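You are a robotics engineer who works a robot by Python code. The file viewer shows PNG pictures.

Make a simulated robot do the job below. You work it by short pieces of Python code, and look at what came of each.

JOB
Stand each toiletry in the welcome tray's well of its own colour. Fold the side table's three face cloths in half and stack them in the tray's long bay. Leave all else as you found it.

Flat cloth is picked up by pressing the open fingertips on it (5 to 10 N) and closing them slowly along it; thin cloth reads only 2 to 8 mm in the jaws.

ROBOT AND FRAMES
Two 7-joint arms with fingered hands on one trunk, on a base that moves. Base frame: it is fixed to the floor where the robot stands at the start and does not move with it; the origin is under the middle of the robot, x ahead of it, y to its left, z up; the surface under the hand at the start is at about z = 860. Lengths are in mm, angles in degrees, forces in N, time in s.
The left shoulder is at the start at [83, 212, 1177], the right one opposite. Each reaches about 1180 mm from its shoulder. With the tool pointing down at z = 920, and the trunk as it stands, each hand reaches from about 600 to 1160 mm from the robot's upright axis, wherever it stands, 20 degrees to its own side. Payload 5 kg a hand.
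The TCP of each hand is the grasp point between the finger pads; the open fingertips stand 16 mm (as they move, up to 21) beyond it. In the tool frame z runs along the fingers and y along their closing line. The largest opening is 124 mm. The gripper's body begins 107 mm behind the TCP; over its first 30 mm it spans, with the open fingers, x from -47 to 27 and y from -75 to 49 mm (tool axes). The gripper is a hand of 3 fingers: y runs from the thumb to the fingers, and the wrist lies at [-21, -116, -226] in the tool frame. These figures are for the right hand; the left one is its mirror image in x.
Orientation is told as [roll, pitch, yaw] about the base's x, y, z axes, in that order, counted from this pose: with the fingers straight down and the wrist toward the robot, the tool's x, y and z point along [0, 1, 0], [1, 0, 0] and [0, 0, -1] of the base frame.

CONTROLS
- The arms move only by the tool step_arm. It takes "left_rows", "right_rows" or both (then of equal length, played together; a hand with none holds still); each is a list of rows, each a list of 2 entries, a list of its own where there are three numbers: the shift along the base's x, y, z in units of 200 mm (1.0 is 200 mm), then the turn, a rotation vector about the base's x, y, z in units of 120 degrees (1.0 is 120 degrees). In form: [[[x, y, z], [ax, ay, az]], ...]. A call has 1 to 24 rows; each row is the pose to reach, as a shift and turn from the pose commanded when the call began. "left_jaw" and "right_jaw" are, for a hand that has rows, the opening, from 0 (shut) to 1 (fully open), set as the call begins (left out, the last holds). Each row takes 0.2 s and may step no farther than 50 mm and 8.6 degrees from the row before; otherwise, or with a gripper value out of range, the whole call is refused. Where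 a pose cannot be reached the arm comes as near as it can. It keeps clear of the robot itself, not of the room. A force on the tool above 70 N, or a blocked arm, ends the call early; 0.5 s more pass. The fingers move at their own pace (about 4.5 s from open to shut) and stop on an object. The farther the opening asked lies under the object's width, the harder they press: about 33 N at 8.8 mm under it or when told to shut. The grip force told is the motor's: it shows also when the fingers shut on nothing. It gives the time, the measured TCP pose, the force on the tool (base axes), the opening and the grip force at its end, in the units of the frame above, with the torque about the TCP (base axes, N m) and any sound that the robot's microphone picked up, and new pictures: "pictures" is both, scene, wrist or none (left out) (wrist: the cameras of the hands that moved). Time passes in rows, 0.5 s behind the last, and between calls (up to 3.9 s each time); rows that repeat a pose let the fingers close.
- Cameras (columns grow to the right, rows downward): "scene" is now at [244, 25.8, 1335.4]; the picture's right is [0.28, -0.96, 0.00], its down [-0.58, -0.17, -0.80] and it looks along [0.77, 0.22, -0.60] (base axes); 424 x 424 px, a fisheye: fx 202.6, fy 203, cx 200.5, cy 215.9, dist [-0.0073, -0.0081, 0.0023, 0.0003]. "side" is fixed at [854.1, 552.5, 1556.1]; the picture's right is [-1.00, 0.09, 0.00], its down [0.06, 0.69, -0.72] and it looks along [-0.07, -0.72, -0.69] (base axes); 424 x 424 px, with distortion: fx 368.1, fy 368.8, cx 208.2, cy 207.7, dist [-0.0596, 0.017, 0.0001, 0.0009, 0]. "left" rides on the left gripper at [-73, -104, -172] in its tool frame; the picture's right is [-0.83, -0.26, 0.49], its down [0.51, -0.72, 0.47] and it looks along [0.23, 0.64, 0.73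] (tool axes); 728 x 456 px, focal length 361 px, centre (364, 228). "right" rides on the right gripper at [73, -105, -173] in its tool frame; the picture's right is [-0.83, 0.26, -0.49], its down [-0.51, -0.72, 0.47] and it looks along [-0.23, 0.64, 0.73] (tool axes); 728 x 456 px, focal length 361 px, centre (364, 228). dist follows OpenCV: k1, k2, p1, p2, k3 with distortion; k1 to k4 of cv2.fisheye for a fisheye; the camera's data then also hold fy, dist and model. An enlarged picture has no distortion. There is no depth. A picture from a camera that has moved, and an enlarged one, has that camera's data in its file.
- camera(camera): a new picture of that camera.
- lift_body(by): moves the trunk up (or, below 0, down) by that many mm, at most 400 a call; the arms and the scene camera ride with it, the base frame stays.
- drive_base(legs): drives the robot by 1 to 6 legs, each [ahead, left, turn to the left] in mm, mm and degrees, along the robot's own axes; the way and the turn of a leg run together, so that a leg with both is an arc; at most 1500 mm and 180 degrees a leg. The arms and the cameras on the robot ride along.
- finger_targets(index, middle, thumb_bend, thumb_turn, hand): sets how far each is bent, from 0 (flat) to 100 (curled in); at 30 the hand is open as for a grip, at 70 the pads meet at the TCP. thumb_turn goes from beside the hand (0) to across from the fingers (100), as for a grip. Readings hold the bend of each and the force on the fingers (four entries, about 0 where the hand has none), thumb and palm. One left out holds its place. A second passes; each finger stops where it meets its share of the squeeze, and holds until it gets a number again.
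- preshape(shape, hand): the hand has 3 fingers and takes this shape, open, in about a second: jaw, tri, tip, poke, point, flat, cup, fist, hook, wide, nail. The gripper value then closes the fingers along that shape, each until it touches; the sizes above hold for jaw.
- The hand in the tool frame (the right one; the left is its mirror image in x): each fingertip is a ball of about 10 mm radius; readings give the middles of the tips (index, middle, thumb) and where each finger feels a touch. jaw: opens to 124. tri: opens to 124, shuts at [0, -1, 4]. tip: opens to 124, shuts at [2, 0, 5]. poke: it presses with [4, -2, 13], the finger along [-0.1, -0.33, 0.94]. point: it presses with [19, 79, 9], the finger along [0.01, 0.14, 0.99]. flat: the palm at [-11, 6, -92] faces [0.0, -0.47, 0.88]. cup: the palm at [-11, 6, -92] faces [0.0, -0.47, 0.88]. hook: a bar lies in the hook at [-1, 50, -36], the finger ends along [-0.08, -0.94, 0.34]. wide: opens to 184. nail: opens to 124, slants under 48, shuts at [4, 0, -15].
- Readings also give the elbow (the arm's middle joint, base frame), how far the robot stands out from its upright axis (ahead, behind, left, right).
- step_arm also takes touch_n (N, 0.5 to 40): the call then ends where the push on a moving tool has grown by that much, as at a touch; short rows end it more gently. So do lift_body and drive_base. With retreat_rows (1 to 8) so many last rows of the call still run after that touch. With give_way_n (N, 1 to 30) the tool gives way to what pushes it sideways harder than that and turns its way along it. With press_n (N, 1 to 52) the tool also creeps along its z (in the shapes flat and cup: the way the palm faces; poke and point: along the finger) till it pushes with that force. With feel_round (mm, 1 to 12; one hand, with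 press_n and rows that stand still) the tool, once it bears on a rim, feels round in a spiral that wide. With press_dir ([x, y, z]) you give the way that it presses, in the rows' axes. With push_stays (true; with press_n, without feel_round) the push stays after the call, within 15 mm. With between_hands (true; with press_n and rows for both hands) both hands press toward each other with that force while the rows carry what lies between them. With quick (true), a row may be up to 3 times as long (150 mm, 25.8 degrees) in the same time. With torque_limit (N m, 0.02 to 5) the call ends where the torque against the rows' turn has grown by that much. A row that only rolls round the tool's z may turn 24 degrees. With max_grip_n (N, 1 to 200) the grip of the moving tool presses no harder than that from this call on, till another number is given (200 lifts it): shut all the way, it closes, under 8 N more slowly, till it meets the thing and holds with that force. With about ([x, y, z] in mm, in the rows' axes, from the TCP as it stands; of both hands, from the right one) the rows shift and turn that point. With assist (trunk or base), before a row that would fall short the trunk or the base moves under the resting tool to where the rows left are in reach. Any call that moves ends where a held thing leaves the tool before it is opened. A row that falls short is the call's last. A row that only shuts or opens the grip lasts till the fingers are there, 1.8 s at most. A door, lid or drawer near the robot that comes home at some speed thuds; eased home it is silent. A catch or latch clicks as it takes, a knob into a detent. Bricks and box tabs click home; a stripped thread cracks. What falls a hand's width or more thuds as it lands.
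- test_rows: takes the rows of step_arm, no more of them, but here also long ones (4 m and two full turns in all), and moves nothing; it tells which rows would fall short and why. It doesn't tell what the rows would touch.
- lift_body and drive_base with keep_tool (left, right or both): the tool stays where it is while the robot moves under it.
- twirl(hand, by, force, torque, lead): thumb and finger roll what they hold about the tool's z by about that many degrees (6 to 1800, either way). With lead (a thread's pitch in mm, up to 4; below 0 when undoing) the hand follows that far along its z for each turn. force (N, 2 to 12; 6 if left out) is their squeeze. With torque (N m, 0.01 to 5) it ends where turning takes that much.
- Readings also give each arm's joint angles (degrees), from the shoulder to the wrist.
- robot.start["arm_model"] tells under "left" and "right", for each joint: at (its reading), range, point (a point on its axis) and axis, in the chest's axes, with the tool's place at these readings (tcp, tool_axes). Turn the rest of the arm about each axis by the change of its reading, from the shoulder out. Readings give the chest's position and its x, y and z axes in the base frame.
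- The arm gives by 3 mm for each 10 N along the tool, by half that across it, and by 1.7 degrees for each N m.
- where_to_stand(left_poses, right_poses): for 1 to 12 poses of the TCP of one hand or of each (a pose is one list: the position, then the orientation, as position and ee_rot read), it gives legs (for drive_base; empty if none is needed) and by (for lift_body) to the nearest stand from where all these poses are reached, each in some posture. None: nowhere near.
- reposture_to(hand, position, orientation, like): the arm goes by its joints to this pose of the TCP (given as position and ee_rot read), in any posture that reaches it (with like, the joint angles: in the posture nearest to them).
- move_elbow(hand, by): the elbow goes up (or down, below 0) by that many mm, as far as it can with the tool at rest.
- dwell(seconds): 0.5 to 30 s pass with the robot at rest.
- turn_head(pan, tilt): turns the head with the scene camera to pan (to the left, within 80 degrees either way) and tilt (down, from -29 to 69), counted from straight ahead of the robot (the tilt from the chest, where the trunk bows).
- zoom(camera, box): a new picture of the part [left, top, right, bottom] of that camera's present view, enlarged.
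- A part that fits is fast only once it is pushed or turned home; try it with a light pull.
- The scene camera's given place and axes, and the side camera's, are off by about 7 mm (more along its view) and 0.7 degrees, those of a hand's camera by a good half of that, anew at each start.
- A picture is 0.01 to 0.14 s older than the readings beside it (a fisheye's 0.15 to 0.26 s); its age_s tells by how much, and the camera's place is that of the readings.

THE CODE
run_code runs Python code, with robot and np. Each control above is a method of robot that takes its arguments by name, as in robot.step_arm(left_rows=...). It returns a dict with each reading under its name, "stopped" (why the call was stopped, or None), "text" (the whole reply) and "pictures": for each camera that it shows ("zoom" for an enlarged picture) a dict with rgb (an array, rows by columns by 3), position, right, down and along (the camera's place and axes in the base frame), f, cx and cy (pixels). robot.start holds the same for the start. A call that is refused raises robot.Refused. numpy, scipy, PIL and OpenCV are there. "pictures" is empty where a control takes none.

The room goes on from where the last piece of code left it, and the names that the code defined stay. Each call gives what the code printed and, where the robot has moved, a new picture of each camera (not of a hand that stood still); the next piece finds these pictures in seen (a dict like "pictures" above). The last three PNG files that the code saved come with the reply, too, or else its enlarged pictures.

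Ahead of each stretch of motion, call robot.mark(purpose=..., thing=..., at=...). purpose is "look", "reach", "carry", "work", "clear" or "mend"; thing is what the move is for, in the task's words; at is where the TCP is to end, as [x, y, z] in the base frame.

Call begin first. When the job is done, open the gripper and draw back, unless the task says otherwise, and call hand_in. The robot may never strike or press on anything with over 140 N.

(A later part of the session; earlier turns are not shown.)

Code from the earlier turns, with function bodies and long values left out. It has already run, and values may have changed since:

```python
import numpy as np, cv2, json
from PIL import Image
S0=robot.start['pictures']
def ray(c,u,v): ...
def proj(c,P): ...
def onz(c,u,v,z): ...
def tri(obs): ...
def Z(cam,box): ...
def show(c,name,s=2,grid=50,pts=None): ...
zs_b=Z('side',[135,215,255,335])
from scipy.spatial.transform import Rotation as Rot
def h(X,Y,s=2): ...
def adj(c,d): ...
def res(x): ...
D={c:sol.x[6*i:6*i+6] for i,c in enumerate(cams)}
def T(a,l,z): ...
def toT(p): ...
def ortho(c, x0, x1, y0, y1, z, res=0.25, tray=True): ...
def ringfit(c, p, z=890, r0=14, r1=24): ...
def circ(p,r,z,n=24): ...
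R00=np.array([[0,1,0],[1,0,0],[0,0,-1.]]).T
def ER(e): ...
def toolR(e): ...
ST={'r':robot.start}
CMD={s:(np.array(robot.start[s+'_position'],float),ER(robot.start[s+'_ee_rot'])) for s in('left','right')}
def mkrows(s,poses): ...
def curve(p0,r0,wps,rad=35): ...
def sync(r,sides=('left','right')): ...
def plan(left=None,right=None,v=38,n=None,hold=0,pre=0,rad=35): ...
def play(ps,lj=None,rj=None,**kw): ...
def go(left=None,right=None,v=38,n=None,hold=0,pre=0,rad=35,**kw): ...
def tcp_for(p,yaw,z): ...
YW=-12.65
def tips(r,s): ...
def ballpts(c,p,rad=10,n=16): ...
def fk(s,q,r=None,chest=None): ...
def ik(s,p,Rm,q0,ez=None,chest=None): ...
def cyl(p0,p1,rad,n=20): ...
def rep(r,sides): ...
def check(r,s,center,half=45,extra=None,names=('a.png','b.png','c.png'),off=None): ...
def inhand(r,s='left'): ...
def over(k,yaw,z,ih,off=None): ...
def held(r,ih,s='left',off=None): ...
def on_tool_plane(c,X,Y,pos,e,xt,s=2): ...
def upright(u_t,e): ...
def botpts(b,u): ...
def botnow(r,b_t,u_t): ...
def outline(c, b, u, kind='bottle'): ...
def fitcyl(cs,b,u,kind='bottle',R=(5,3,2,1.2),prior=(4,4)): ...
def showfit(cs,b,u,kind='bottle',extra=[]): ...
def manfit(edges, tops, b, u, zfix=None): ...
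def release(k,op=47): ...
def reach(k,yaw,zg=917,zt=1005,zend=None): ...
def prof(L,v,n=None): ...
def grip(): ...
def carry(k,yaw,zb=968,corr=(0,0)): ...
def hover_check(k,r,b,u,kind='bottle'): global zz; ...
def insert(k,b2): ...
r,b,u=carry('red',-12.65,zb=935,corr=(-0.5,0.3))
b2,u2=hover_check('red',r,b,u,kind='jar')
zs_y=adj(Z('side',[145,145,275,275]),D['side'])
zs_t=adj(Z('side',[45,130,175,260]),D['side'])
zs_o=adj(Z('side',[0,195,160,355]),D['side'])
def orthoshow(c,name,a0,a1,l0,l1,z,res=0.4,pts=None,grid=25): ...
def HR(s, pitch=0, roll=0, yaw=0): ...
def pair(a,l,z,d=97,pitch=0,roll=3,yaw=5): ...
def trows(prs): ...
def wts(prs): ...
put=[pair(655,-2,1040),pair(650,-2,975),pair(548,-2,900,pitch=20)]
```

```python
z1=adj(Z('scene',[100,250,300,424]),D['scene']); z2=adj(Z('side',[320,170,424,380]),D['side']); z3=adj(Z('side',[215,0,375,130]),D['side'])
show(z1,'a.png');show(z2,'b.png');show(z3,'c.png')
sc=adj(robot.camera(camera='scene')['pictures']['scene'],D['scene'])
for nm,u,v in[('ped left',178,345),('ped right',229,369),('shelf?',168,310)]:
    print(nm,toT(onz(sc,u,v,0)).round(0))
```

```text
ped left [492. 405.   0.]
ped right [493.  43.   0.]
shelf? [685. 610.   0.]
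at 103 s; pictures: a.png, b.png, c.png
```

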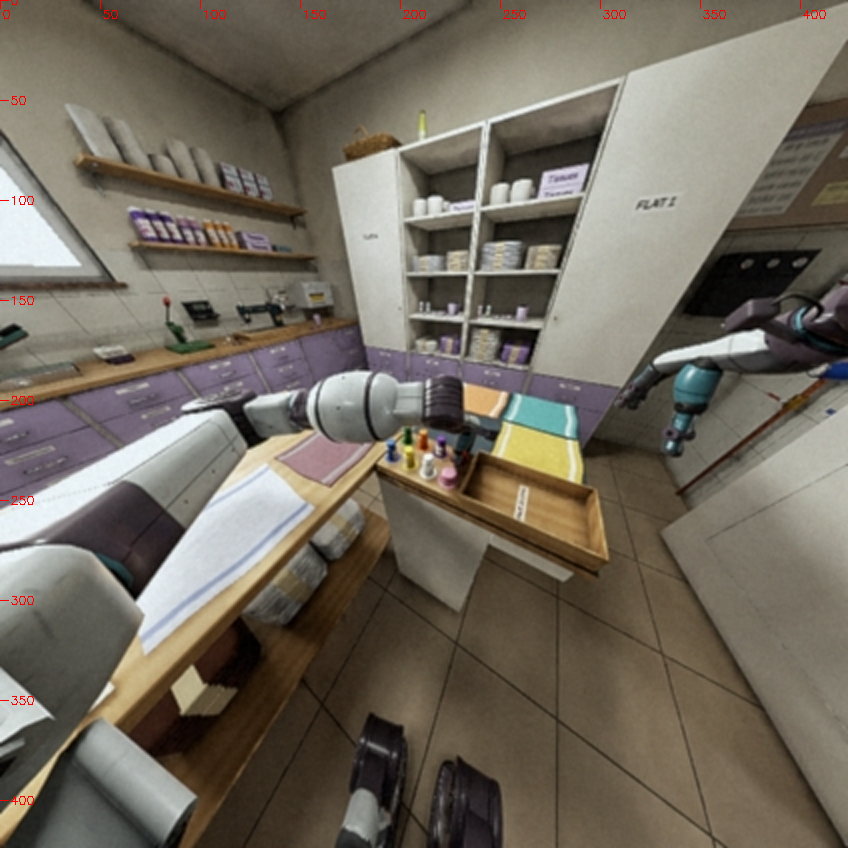

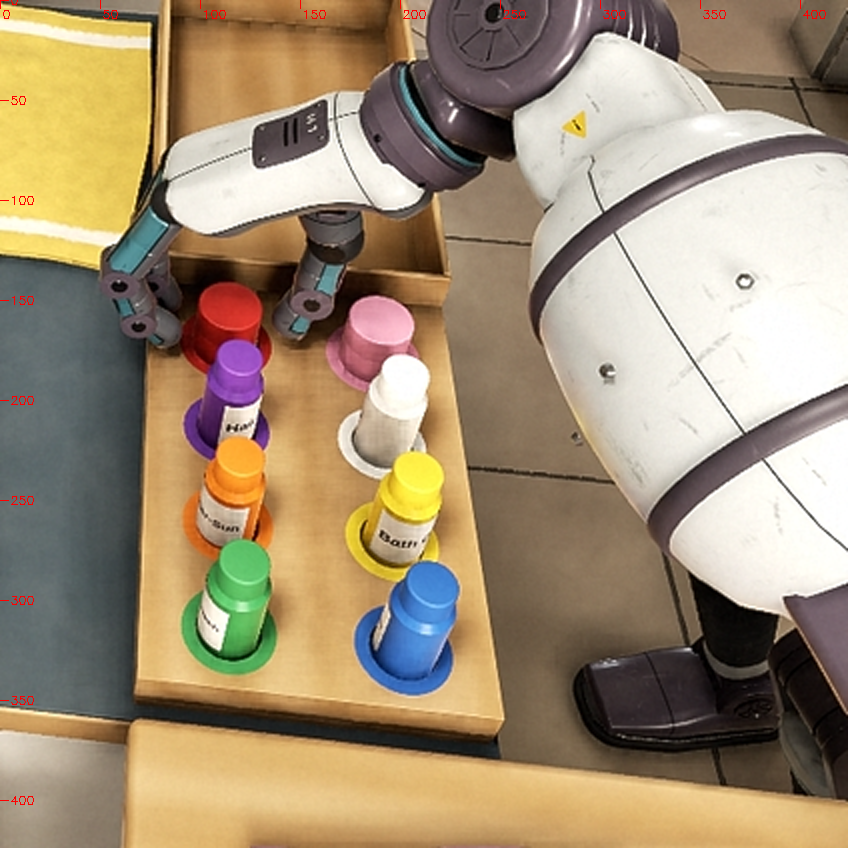

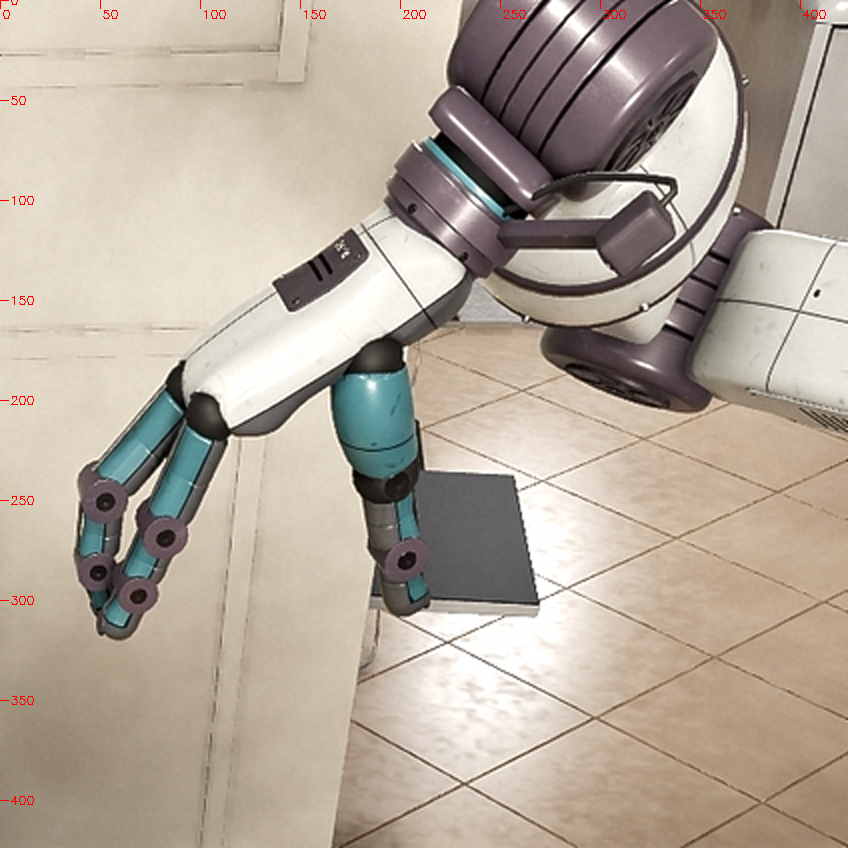

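```python
for nm,X,Y in[('door a',662,535),('door b',800,757),('door c',845,828)]:
    p=onz(z1,*h(X,Y),10);print(nm,p.round(0),toT(p).round(0))
sd=adj(S0['side'],D['side'])
for nm,u,v,z in[('door side R',278,178,10),('door side L',130,163,10),('toe',362,343,20)]:
    p=onz(sd,u,v,z);print(nm,p.round(0),toT(p).round(0))
print('right knee',tri([(z1,*h(470,770)),(sd,392,278)]))
r=ST['r']; CH0=(np.array(r['chest position']),np.array(r['chest axes']).T)
def chest_at(a,l,yaw):
    Rz=Rot.from_euler('z',yaw,degrees=True).as_matrix(); return (Rz@CH0[0]+T(a,l,0),Rz@CH0[1])
qL=np.array(r['left_joint angles']);qR=np.array(r['right_joint angles'])
def evalp(nm,pr,ch,ez=1090):
    for s,q in(('left',qL),('right',qR)):
        q1,e,el=ik(s,pr[s][0],pr[s][1].as_matrix()@R00,q,ez,chest=ch); print(nm,s,q1.round(0),'err',round(e,1),'elbow',toT(el).round(0))
for a in(-60,-100):
    ch=chest_at(a,0,YW); print('stand',a)
    evalp('put',pair(548,-2,900,pitch=20),ch); evalp('over',pair(640,-2,1040),ch); evalp('yel',pair(806,-16,876),ch)
evalp('teal',pair(1070,-16,876),chest_at(40,0,YW)); evalp('teal',pair(1070,-16,876),chest_at(80,0,YW))
evalp('ora',pair(1070,258,876),chest_at(100,0,YW)); evalp('ora',pair(1070,258,876),chest_at(100,30,0))
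```

```text
door a [ 1199. -1241.    10.] [1441. -948.   10.]
door b [  448. -1226.    10.] [  705. -1098.    10.]
door c [  335. -1226.    10.] [  596. -1123.    10.]
door side R [  222. -1281.    10.] [  497. -1201.    10.]
door side L [ 1207. -1548.    10.] [ 1517. -1246.    10.]
toe [ 120. -115.   20.] [142. -86.  20.]
right knee (array([170.44429235, -90.24170153, 536.03551208]), [11.336042779704304, 11.336042779704322])
stand -60
put left [105.  54. -91. 142.  17. -83.  88.] err 2.9 elbow [ 321.  577. 1090.]
put right [ 109.   54.  -95.  142. -162.   81.  -90.] err 3.9 elbow [ 323. -580. 1111.]
over left [105.  44. -58. 121.  56. -95.  62.] err 0.0 elbow [ 381.  519. 1090.]
over right [ 105.   44.  -58.  121. -124.   94. -119.] err 0.0 elbow [ 378. -522. 1090.]
yel left [108.  37. -81.  94.  51. -67.  57.] err 0.0 elbow [ 417.  471. 1090.]
yel right [ 107.   40.  -80.   95. -128.   66. -125.] err 0.0 elbow [ 403. -491. 1090.]
stand -100
put left [105.  53. -89. 137.  18. -79.  86.] err 0.0 elbow [ 285.  574. 1090.]
put right [ 106.   54.  -90.  137. -162.   78.  -94.] err 0.5 elbow [ 283. -577. 1095.]
over left [105.  42. -59. 115.  55. -92.  58.] err 0.0 elbow [ 351.  506. 1090.]
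over right [ 105.   42.  -59.  115. -125.   92. -122.] err 0.0 elbow [ 349. -509. 1090.]
yel left [108.  34. -80.  87.  52. -65.  53.] err 0.0 elbow [ 391.  449. 1090.]
yel right [ 108.   37.  -79.   87. -127.   64. -129.] err 0.0 elbow [ 379. -469. 1090.]
teal left [109.  21. -75.  57.  57. -59.  36.] err 0.0 elbow [ 574.  348. 1090.]
teal right [ 109.   23.  -75.   58. -122.   59. -146.] err 0.0 elbow [ 568. -368. 1090.]
teal left [109.  26. -78.  68.  56. -61.  42.] err 0.0 elbow [ 601.  388. 1090.]
teal right [ 109.   28.  -77.   69. -123.   60. -140.] err 0.0 elbow [ 592. -408. 1090.]
ora left [106.  45. -72.  69.  68. -56.  20.] err 0.0 elbow [ 533.  528. 1090.]
ora right [ 110.    4.  -79.   57. -132.   66. -127.] err 0.0 elbow [ 655. -206. 1090.]
ora left [109.  24. -75.  59.  67. -56.  18.] err 0.0 elbow [ 529.  514. 1090.]
ora right [ 109.   26.  -79.   73. -132.   68. -121.] err 0.0 elbow [ 692. -238. 1090.]
at 103 s; pictures: none, as the robot has not moved
```

```python
OFFS={'left':np.array([4.,4.,0.]),'right':np.array([1.5,0.5,0.])}
def pair(a,l,z,d=97,pitch=0,roll=2,yaw=6,da=0):
    return {'left':(T(a+da,l+d,z)-OFFS['left'],HR('left',pitch,roll,yaw)),'right':(T(a-da,l-d,z)-OFFS['right'],HR('right',pitch,roll,yaw))}
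def camgap(ps):
    g=[]
    for (pl,Rl),(pr,Rr) in zip(ps['left'],ps['right']):
        cl=pl+Rl.as_matrix()@R00@[-76,-112,-181]; cr=pr+Rr.as_matrix()@R00@[76,-112,-181]; g.append(np.linalg.norm(cl-cr))
    return np.round(min(g))
def tr2(ps): 
    t=robot.test_rows(**{s+'_rows':mkrows(s,ps[s]) for s in ps})['text']; return t
sync(ST['r'],['right'])
h1=pair(806,-16,897,da=2); h2=pair(806,-16,950,da=2)
p,R=CMD['left']
ps=plan(left=[(p+[0,0,62],R,22),h2['left'],h1['left']],right=[(h2['right'][0]+[-10,-15,10],h2['right'][1]),h1['right']],n=14)
print(camgap(ps),tr2(ps))
robot.mark(purpose='reach',thing='yellow face cloth',at=list(pair(806,-16,878,da=2)['left'][0]))
r=play(ps,lj=46,rj=46)
def tipview(r,box,name,cam='side',s=2):
    z=adj(Z(cam,box),D[cam]); pts=np.vstack([ballpts(z,p) for sd_ in('left','right') for p in tips(r,sd_)+OFFS[sd_]]); show(z,name,pts=pts,s=s); return z
za=tipview(r,[160,140,260,240],'a.png'); zb=tipview(r,[250,180,370,300],'b.png','scene')
```

```text
75.0 every row is in reach
left fingertips at the last pose, as now bent (base frame): [[833.0, -122.0, 892.0], [841.0, -98.0, 891.0], [768.0, -90.0, 893.0]]
right fingertips at the last pose, as now bent (base frame): [[830.0, -286.0, 894.0], [828.0, -311.0, 892.0], [687.0, -278.0, 895.0]]
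t 105.6 stopped None
left [801.9, -101.9, 896.4] [-2.2, -0.4, -18.6] F [-0.1, -0.1, 0.2] open 45.2 grip 0.0 ff [0.0, 0.1, 0.1, 0.1, 0.0, 0.0] err [-0.2  0.  -0.6]
right [758.3, -287.3, 897.5] [2.0, 0.1, -6.5] F [-0.2, 0.0, 0.4] open 44.0 grip 0.0 ff [0.0, 0.1, 0.1, 0.0, 0.0, 0.0] err [ 0.1 -0.5  0.5]
  elbows [525.9, 369.0, 1079.0] [324.0, -598.9, 1027.9] q [[108.0, 23.4, -79.5, 96.4, 49.1, -72.4, 56.4], [85.2, 57.3, -51.3, 113.3, -133.4, 79.8, -125.9]]
at 106 s; pictures: scene, right, left, side, a.png, b.png
```

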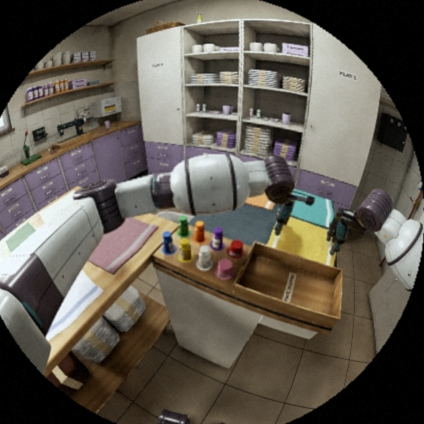

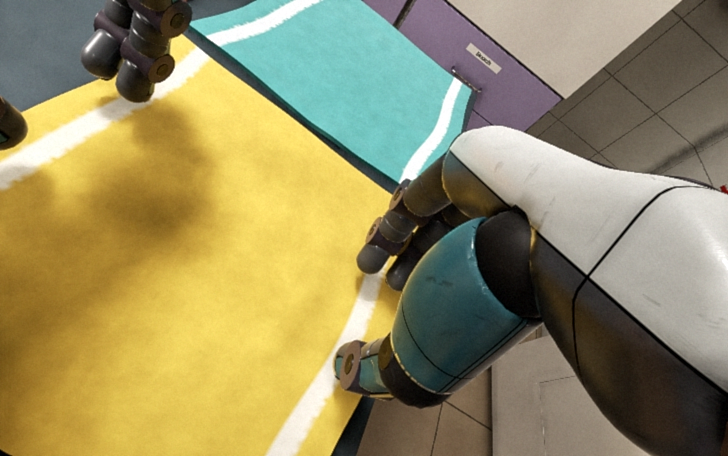

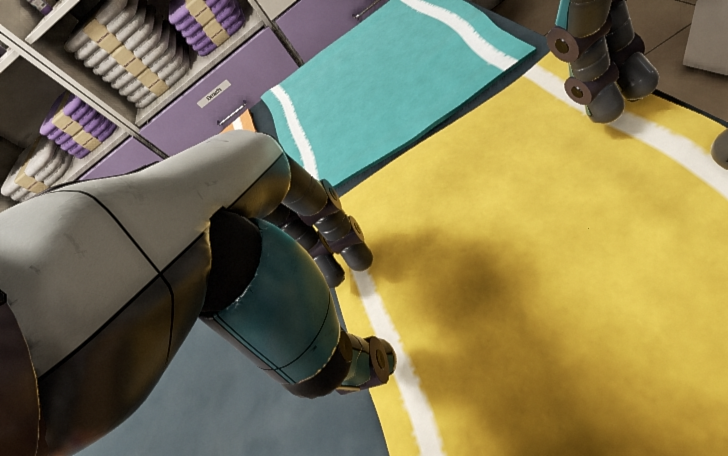

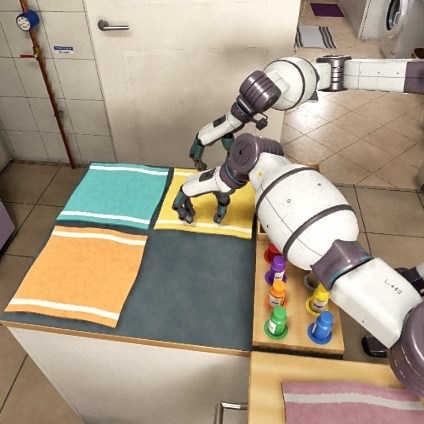

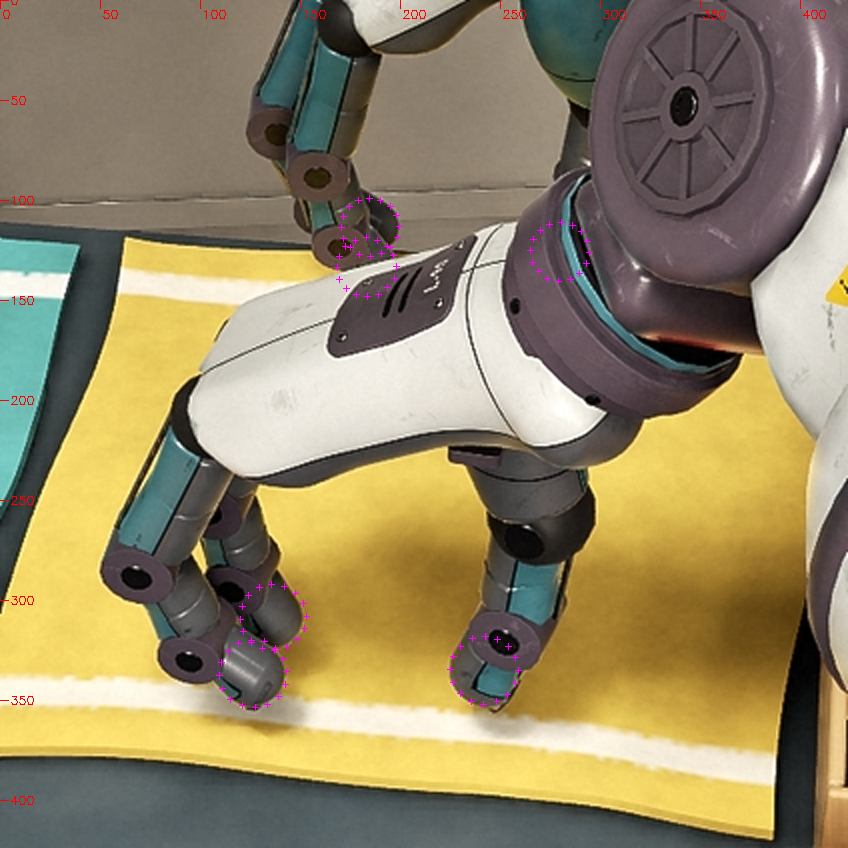

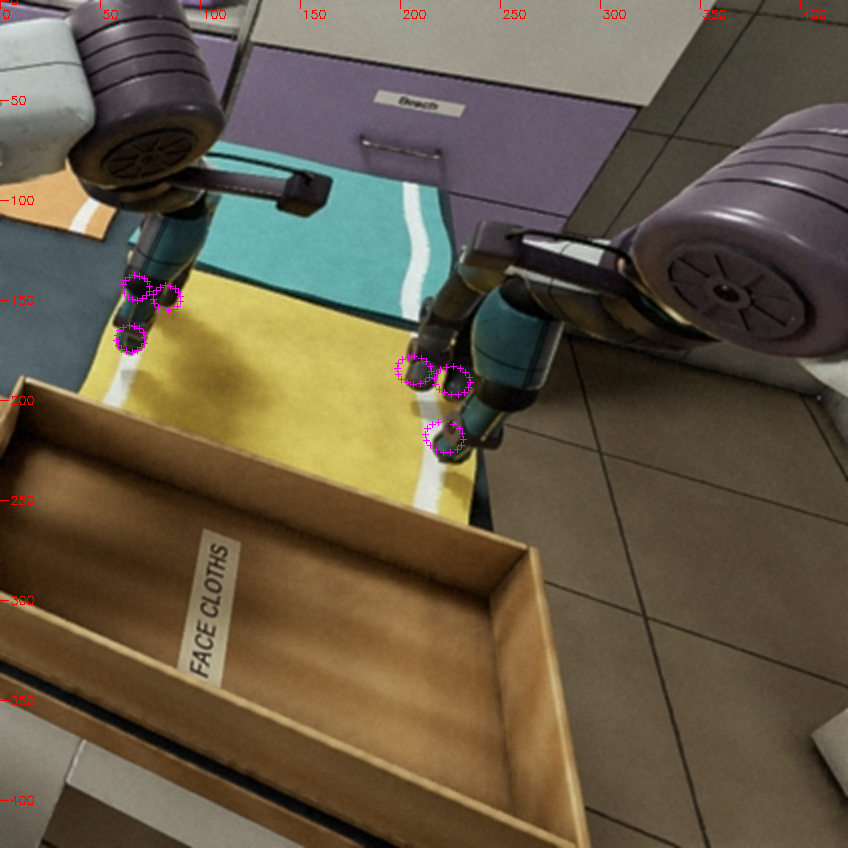

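```python
OFFS['right']=np.array([0.,-3.,-3.5])
t1=pair(806,-16,886,da=2)
robot.mark(purpose='work',thing='yellow face cloth',at=list(pair(806,-16,879,da=2)['left'][0]))
ps=plan(left=[t1['left']],right=[t1['right']],n=2,hold=4)
r=play(ps,press_n=6,max_grip_n=25)
print(r['text'])
```

```text
t 107.1 stopped None
left [801.9, -102.6, 878.1] [-2.2, -0.5, -18.6] F [0.2, 0.1, 4.6] open 47.9 grip 0.1 ff [0.0, 0.1, 0.0, 0.0, 0.0, 0.0] err [0. 0. 0.]
right [759.4, -282.6, 881.6] [2.0, -0.2, -6.5] F [0.0, -0.4, 5.0] open 44.9 grip 0.1 ff [0.1, 0.0, 0.0, 0.0, 0.0, 0.0] err [0. 0. 0.]
  elbows [522.9, 367.8, 1067.0] [323.9, -596.1, 1020.9] q [[106.6, 23.2, -79.8, 95.9, 47.6, -71.3, 56.5], [84.1, 56.8, -52.0, 112.9, -135.0, 78.6, -125.4]]
t: 107.1
left_position: [801.9, -102.6, 878.1]
left_ee_rot: [-2.2, -0.5, -18.6]
left_contact_force: [0.2, 0.1, 4.6]
left_mean force: [0.27, -0.32, 3.38]
left_moment: [0.07, -0.02, 0.03]
left_opening: 47.9
left_grip_force: 0.1
left_shape: jaw
left_bend: [55.0, 55.0, 54.0, 100.0]
left_finger forces: [0.0, 0.1, 0.0, 0.0, 0.0, 0.0]
left_fingertips: [[-7.8, 32.9, 4.1], [15.9, 33.5, 4.5], [0.1, -33.6, 3.1]]
left_joint angles: [106.6, 23.2, -79.8, 95.9, 47.6, -71.3, 56.5]
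left_elbow: [522.9, 367.8, 1067.0]
right_position: [759.4, -282.6, 881.6]
right_ee_rot: [2.0, -0.2, -6.5]
right_contact_force: [0.0, -0.4, 5.0]
right_mean force: [0.4, 0.0, 2.98]
right_moment: [-0.04, -0.03, 0.0]
right_opening: 44.9
right_grip_force: 0.1
right_shape: jaw
right_bend: [55.0, 55.0, 56.0, 100.0]
right_finger forces: [0.1, 0.0, 0.0, 0.0, 0.0, 0.0]
right_fingertips: [[8.4, 32.0, 4.9], [-14.6, 33.0, 2.9], [0.3, -33.9, 3.8]]
right_joint angles: [84.1, 56.8, -52.0, 112.9, -135.0, 78.6, -125.4]
right_elbow: [323.9, -596.1, 1020.9]
left joints allow a turn about the tool's z of: [200.0, -140.0]
right joints allow a turn about the tool's z of: [310.0, -40.0]
trunk travel left (down, up): [-372.0, 192.0]
robot x, y, heading: [-0.4, -1.1, -0.2]
stands out: [890.0, 280.0, 450.0, 690.0]
chest position: [65.4, 0.2, 1187.9]
chest axes: [[0.8536, -0.0001, -0.5209], [0.0, 1.0, -0.0002], [0.5209, 0.0002, 0.8536]]
head pan, tilt: [16.0, 37.1]
at 107 s; pictures: scene, right, left, side
```

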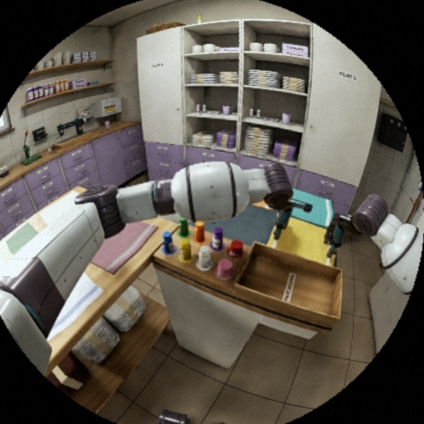

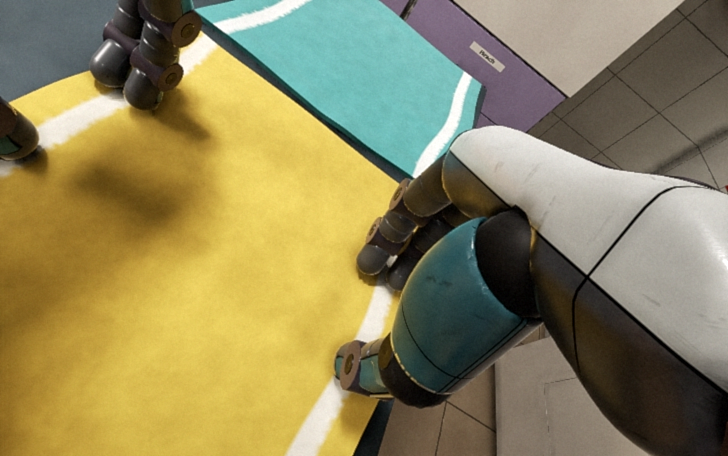

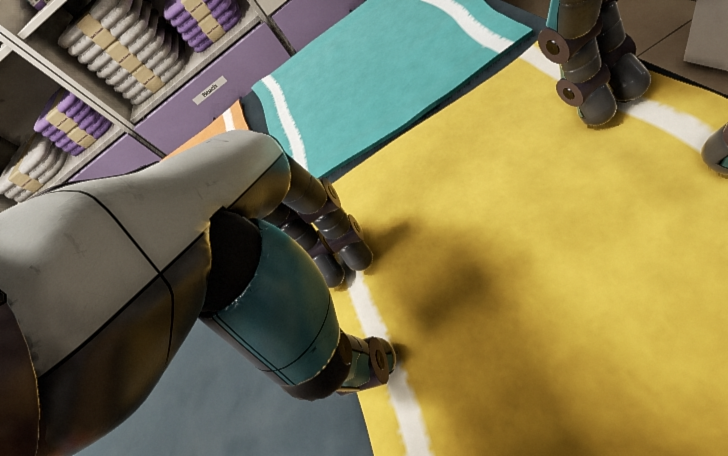

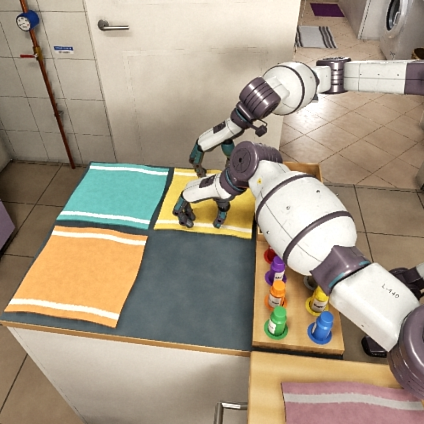

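```python
r=play({s:[CMD[s]]*10 for s in('left','right')},lj=0,rj=0,press_n=6,max_grip_n=25)
print(r['left_fingertips'],r['right_fingertips'])
za=tipview(r,[150,140,270,260],'a.png')
```

```text
t 111.6 stopped None
left [801.1, -103.1, 877.1] [-2.3, -0.5, -18.6] F [-1.0, -1.6, 6.7] open 0.0 grip 25.4 ff [0.1, 0.1, 0.0, 0.1, 0.0, 0.0] err [0. 0. 0.]
right [759.0, -282.9, 881.1] [2.1, -0.4, -6.6] F [1.9, 1.9, 5.6] open 1.0 grip 24.7 ff [0.1, 0.0, 0.1, 0.0, 0.0, 0.0] err [0. 0. 0.]
  elbows [522.9, 368.1, 1065.2] [322.9, -596.9, 1021.2] q [[106.4, 23.2, -79.7, 95.9, 47.5, -71.4, 56.5], [83.9, 56.9, -52.0, 113.0, -135.2, 78.4, -125.1]]
[[-9.4, 2.9, 4.8], [14.8, 3.7, 2.0], [1.6, -14.9, 2.6]] [[7.4, 6.3, 5.8], [-15.1, 9.0, 0.8], [0.6, -13.1, 4.1]]
at 112 s; pictures: scene, right, left, side, a.png
```

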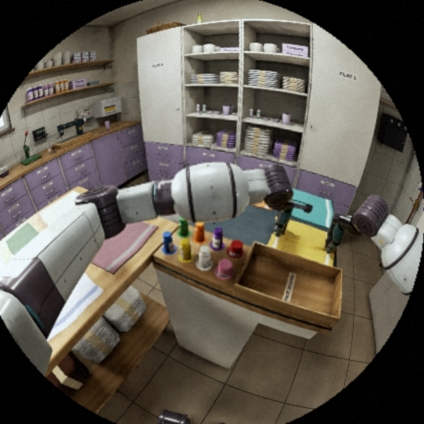

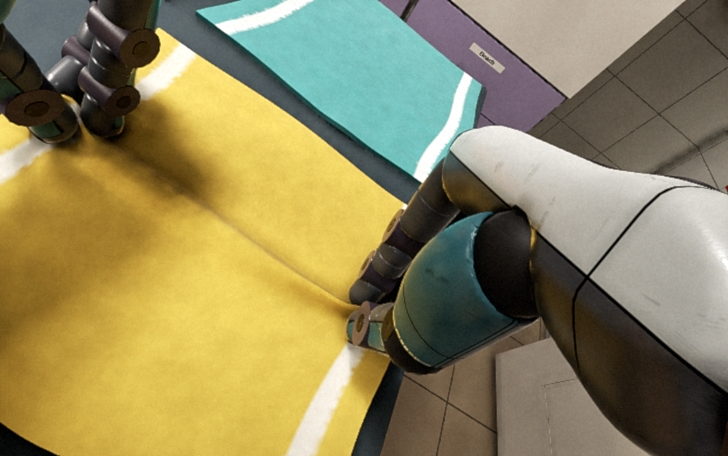

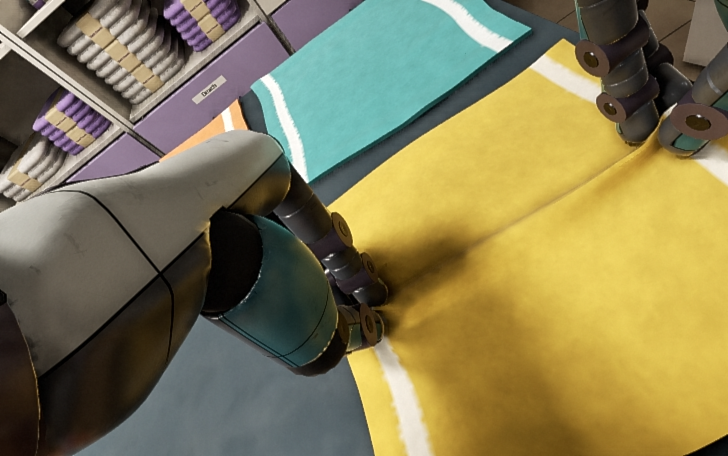

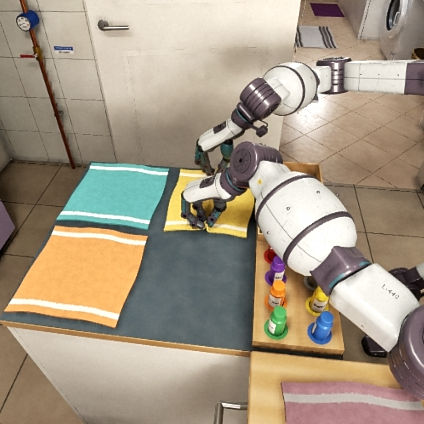

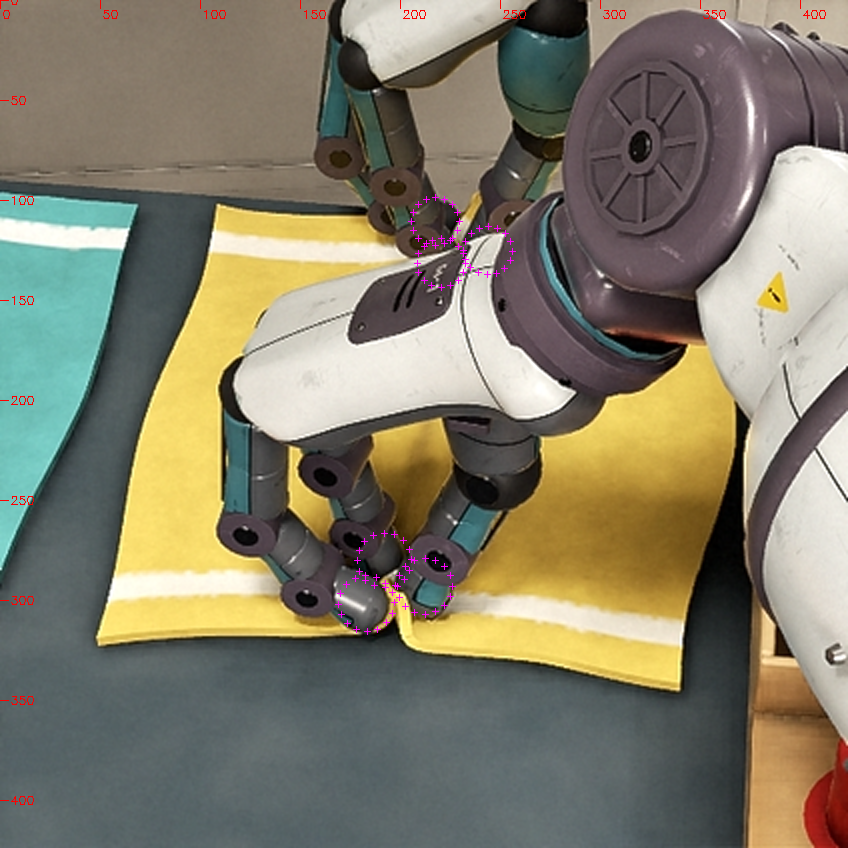

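```python
for nm,X,Y in[('far left',97,637),('near left',680,684),('far right',217,205)]: print(nm,toT(onz(za,*h(X,Y),865.5)).round(1))
print('near left before',toT(onz(adj(zs_b,D['side']),*h(820,162),865.5)).round(1))
print(toT(np.array(r['left_position'])+OFFS['left']),toT(np.array(r['right_position'])+OFFS['right']))
cL=robot.camera(camera='left')['pictures']['left'];cR=robot.camera(camera='right')['pictures']['right']
zb=Z('left',[560,50,728,190]);zc=Z('right',[0,50,200,190]);show(zb,'b.png',s=1.2);show(zc,'c.png',s=1.2)
```

```text
far left [907.7 113.5 865.5]
near left [698.4 111.  865.5]
far right [ 909.7 -140.3  865.5]
near left before [686.  113.7 865.5]
[807.2594076  79.6182695 877.1      ] [ 803.18666768 -112.74301244  877.6       ]
at 112 s; pictures: b.png, c.png
```

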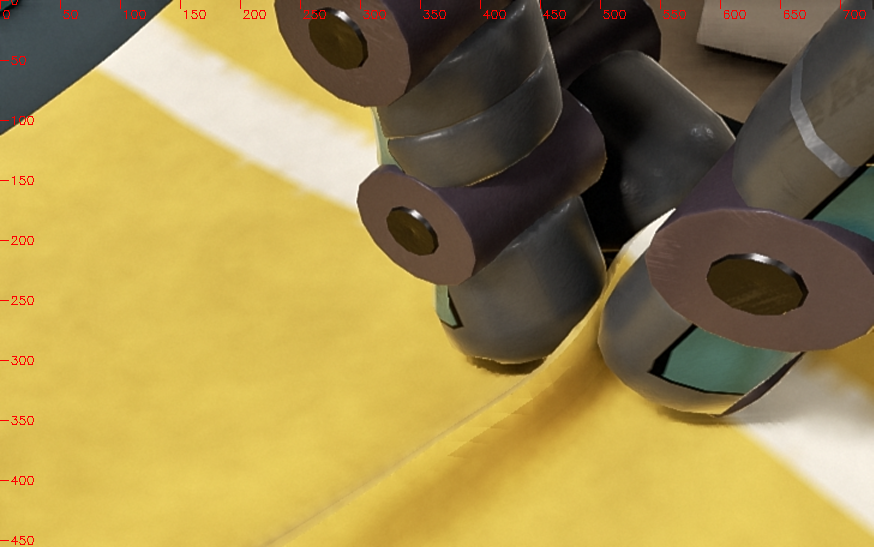

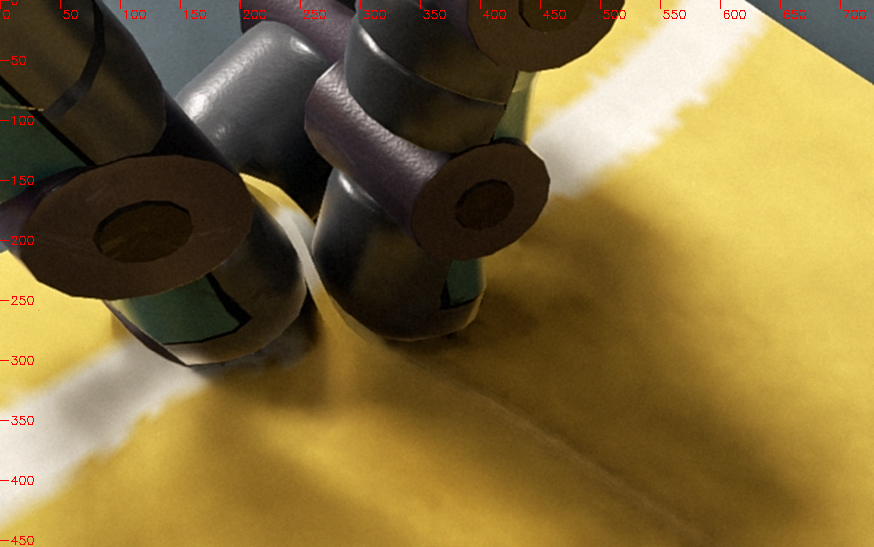

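```python
up=pair(795,-10,1050,da=2,d=97)
robot.mark(purpose='work',thing='fold the yellow face cloth',at=list(up['left'][0]))
cv={s:curve(*CMD[s],[(CMD[s][0]+[0,0,60],up[s][1]),up[s]]) for s in up}
w=np.array([4,8,13,18,22,24,24,22,18,13,7,2.]);us=np.cumsum(w)/w.sum()
r=play({s:[cv[s][0](u) for u in us] for s in up})
print(r['left_fingertips'],r['right_fingertips'])
za=tipview(r,[140,90,290,240],'a.png'); zb=tipview(r,[240,140,390,290],'b.png','scene')
```

```text
t 114.6 stopped None
left [793.8, -93.2, 1046.5] [-1.7, -0.2, -18.6] F [-0.3, -0.8, -0.2] open 0.0 grip 25.2 ff [0.1, 0.0, 0.0, 0.0, 0.0, 0.0] err [ 1.1  0.5 -3.5]
right [750.9, -274.9, 1050.1] [1.7, 0.1, -6.5] F [-0.2, 0.7, -0.1] open 0.0 grip 25.3 ff [0.0, 0.0, 0.0, 0.0, 0.0, 0.0] err [ 0.6  0.2 -3.4]
  elbows [535.9, 368.0, 1153.0] [367.8, -586.1, 1080.0] q [[117.3, 23.2, -73.1, 97.4, 58.9, -82.0, 53.4], [98.2, 54.5, -47.3, 113.7, -124.1, 93.9, -127.9]]
[[-9.4, 2.9, 4.8], [14.8, 3.7, 2.0], [1.6, -14.9, 2.6]] [[10.6, 7.2, 5.9], [-14.9, 6.8, 0.9], [0.7, -12.0, 4.0]]
at 116 s; pictures: scene, right, left, side, a.png, b.png
```

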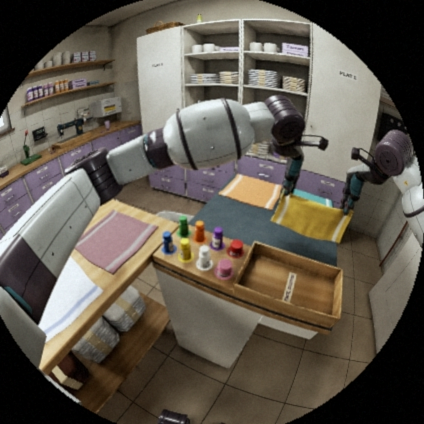

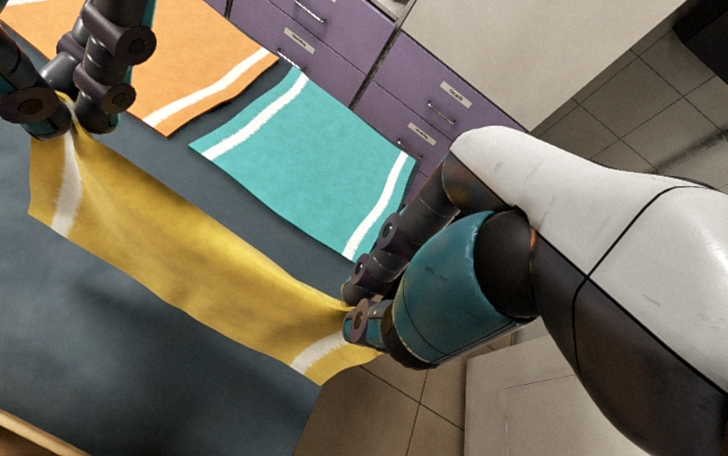

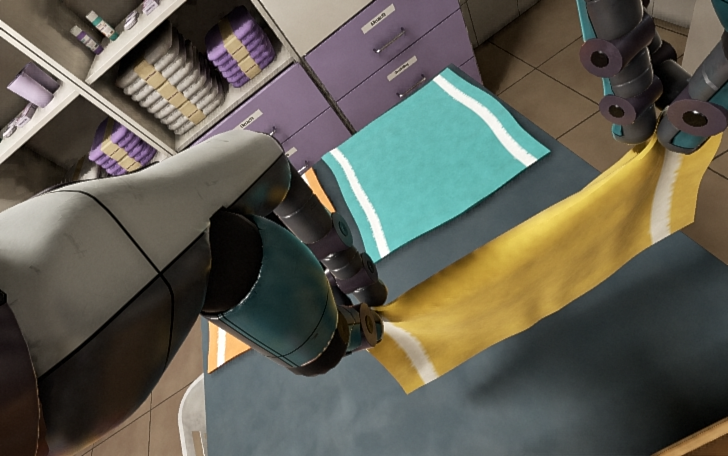

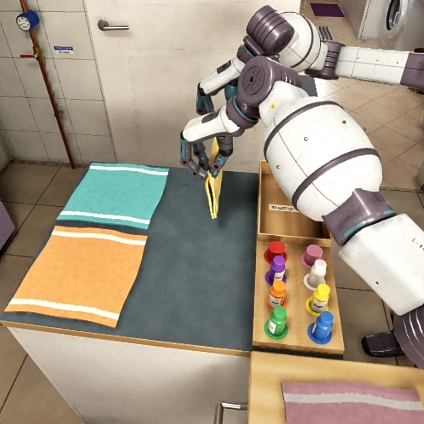

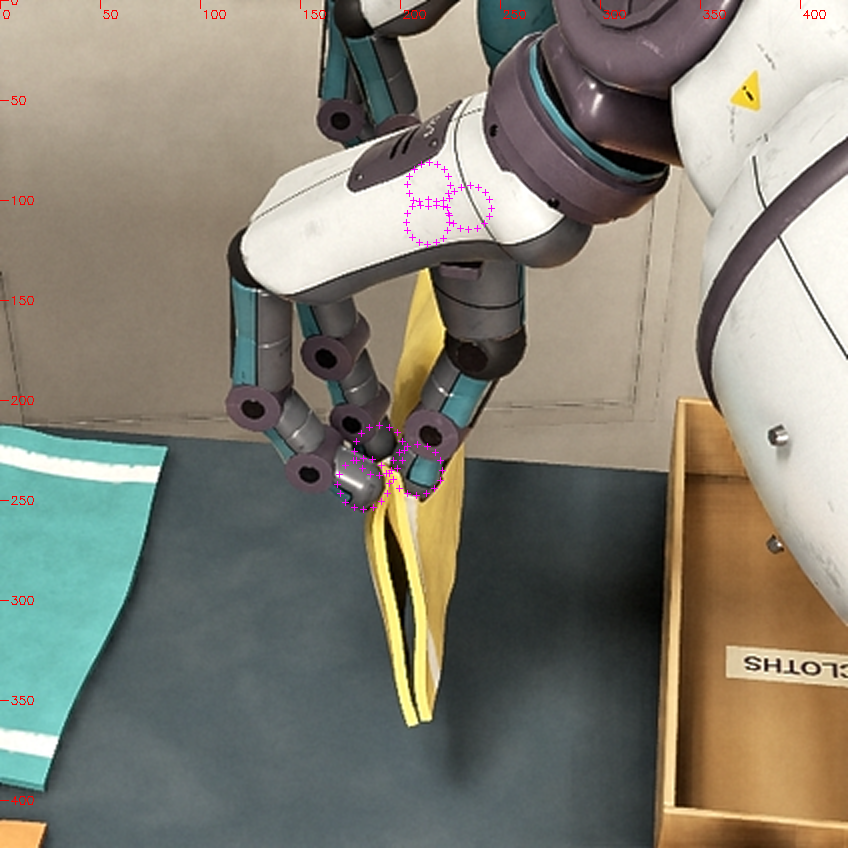

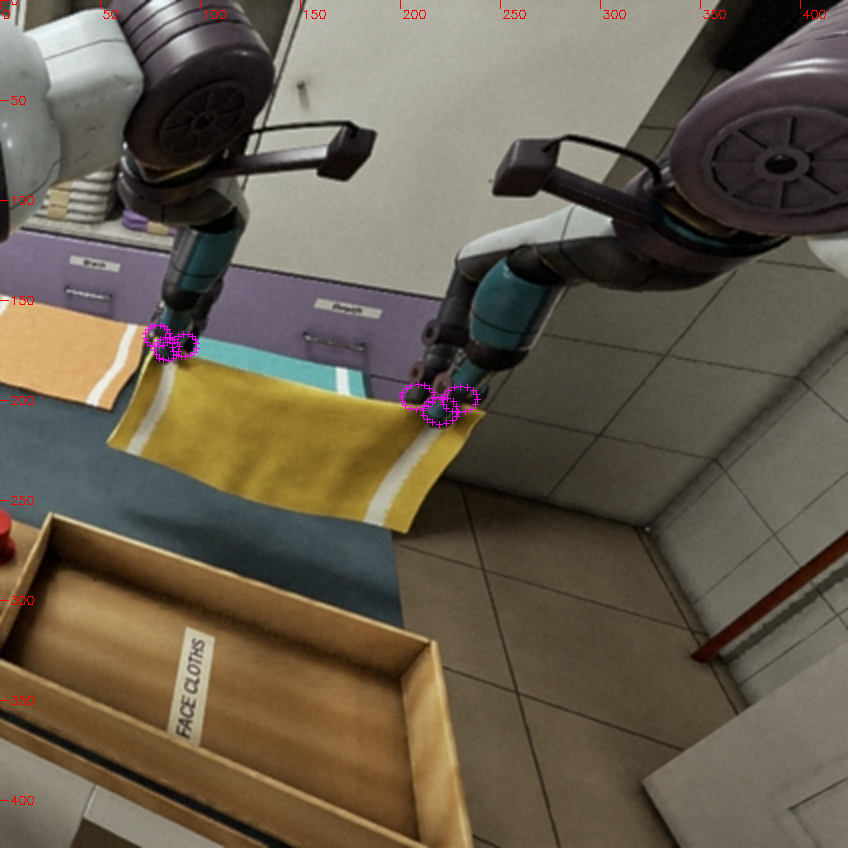

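```python
sync(r)
cL=dict(seen['left']);cR=dict(seen['right']);cL['position']=cL['position']+OFFS['left'];cR['position']=cR['position']+OFFS['right']
for nm,o in[('left bottom',[(za,*h(424,720)),(zb,*h(108,441)),(cL,408,393),(cR,28,213)]),('right bottom',[(zb,*h(408,532)),(cR,320,385),(cL,695,222)]),('right fold end',[(zb,*h(485,411)),(cL,722,132)])]:
    p,e=tri(o);print(nm,toT(p).round(1),np.round(e,1))
print([toT(np.array(r[s+'_position'])+OFFS[s]).round(1) for s in('left','right')])
pos=np.array(r['left_position'])+OFFS['left']; e=r['left_ee_rot']
for nm,X,Y,xt in[('thumb dist',432,434,12),('thumb mid',470,355,13),('mid dist',310,474,26),('mid prox',252,409,27)]:
    print(nm,on_tool_plane(za,X,Y,pos,e,xt).round(1))
robot.mark(purpose='carry',thing='yellow face cloth',at=list(pair(548,-2,900)['left'][0]))
r=robot.drive_base(legs=[[-100,0,0]]); ST['r']=r; sync(r); rep(r,['left','right']); print(r['robot x, y, heading'])
za=tipview(r,[190,90,340,240],'a.png')
```

```text
left bottom [775.8 116.  931. ] [1.3 4.1 0.8 5.3]
right bottom [ 777.5 -131.5  925.2] [2.9 2.9 5.5]
right fold end [ 769.8 -116.8 1048. ] [13.1 13.1]
[array([ 798. ,   87.7, 1046.5]), array([ 793.5, -106.7, 1046.6])]
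thumb dist [ 12.  -23.1 -25.2]
thumb mid [ 13.  -37.2 -65.4]
mid dist [26.  21.8 -8.7]
mid prox [ 27.   43.1 -37.5]
t 118.0 stopped None
left [695.1, -93.1, 1045.4] [-1.7, -0.2, -18.6] F [-0.1, -0.8, -0.4] open 0.0 grip 25.1 ff [0.1, 0.0, 0.0, 0.0, 0.0, 0.0] err [0. 0. 0.]
right [652.2, -274.9, 1049.3] [1.9, 0.0, -6.6] F [0.0, 0.1, -0.6] open 0.0 grip 25.5 ff [0.0, 0.0, 0.0, 0.1, 0.1, 0.1] err [0. 0. 0.]
  elbows [437.0, 368.1, 1153.0] [267.3, -586.9, 1080.0] q [[117.2, 23.2, -73.1, 97.4, 58.9, -82.0, 53.4], [98.0, 54.6, -47.2, 113.8, -124.1, 93.7, -127.8]]
[-98.8, 0.1, -0.1]
at 119 s; pictures: scene, right, left, side, a.png
```

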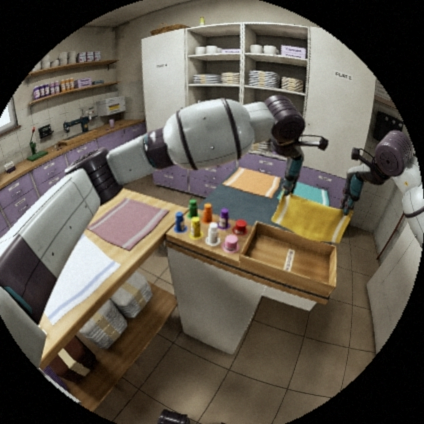

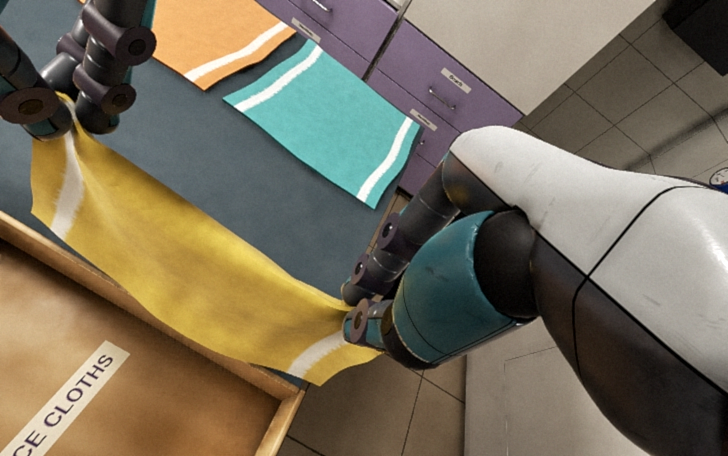

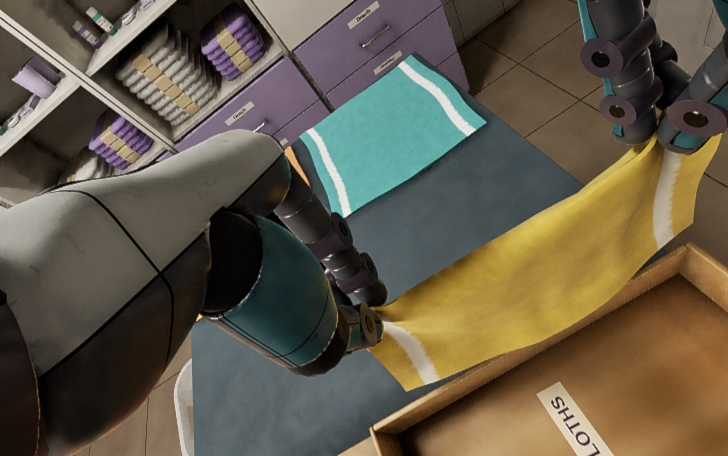

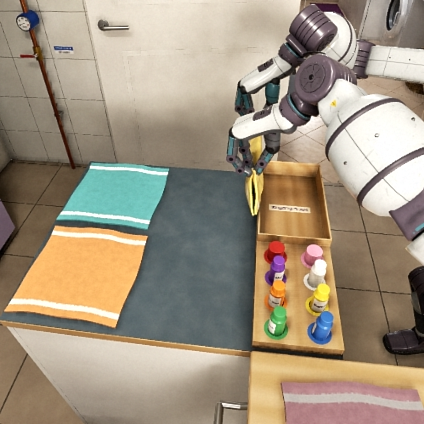

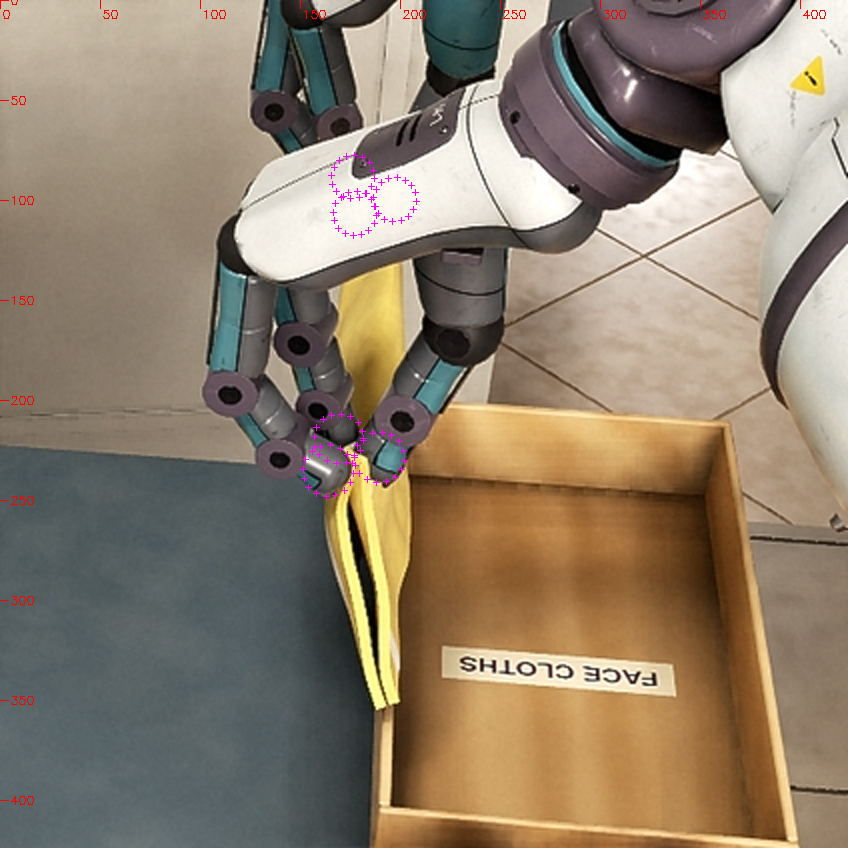

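```python
def two(prs,**kw): return plan(left=[p['left']+((p['rad'],) if 'rad' in p else ()) for p in prs],right=[p['right']+((p['rad'],) if 'rad' in p else ()) for p in prs],**kw)
ps=two([dict(pair(650,-3,1048,pitch=10,da=1),rad=25),pair(643,-3,998,pitch=20,da=1)],n=9)
lay=[pair(610,-3,980,pitch=20),pair(575,-3,950,pitch=15),pair(549,-3,900,pitch=5)]
print(camgap(ps),tr2({s:ps[s]+[p[s] for p in lay] for s in ps}))
r=play(ps)
za=tipview(r,[225,120,355,250],'a.png'); zb=tipview(r,[215,170,355,310],'b.png','scene')
```

```text
71.0 every row is in reach
left fingertips at the last pose, as now bent (base frame): [[552.0, -42.0, 896.0], [561.0, -20.0, 899.0], [538.0, -27.0, 896.0]]
right fingertips at the last pose, as now bent (base frame): [[522.0, -206.0, 899.0], [518.0, -231.0, 903.0], [502.0, -212.0, 899.0]]
t 121.6 stopped None
left [644.3, -53.2, 998.6] [0.2, -19.9, -18.9] F [0.1, -0.3, 0.3] open 0.0 grip 25.0 ff [0.0, 0.0, 0.0, 0.0, 0.0, 0.0] err [-0.7  0.1  0.6]
right [603.7, -235.0, 1002.0] [0.0, -20.1, -6.1] F [0.1, 0.1, -0.2] open 0.0 grip 24.6 ff [0.0, 0.0, 0.1, 0.0, 0.0, 0.0] err [-0.8  0.2  0.5]
  elbows [390.0, 454.0, 1095.0] [216.0, -612.1, 1047.9] q [[109.0, 34.6, -76.6, 119.7, 32.5, -75.3, 66.6], [87.7, 59.9, -51.5, 133.1, -150.0, 85.5, -113.6]]
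at 122 s; pictures: scene, right, left, side, a.png, b.png
```

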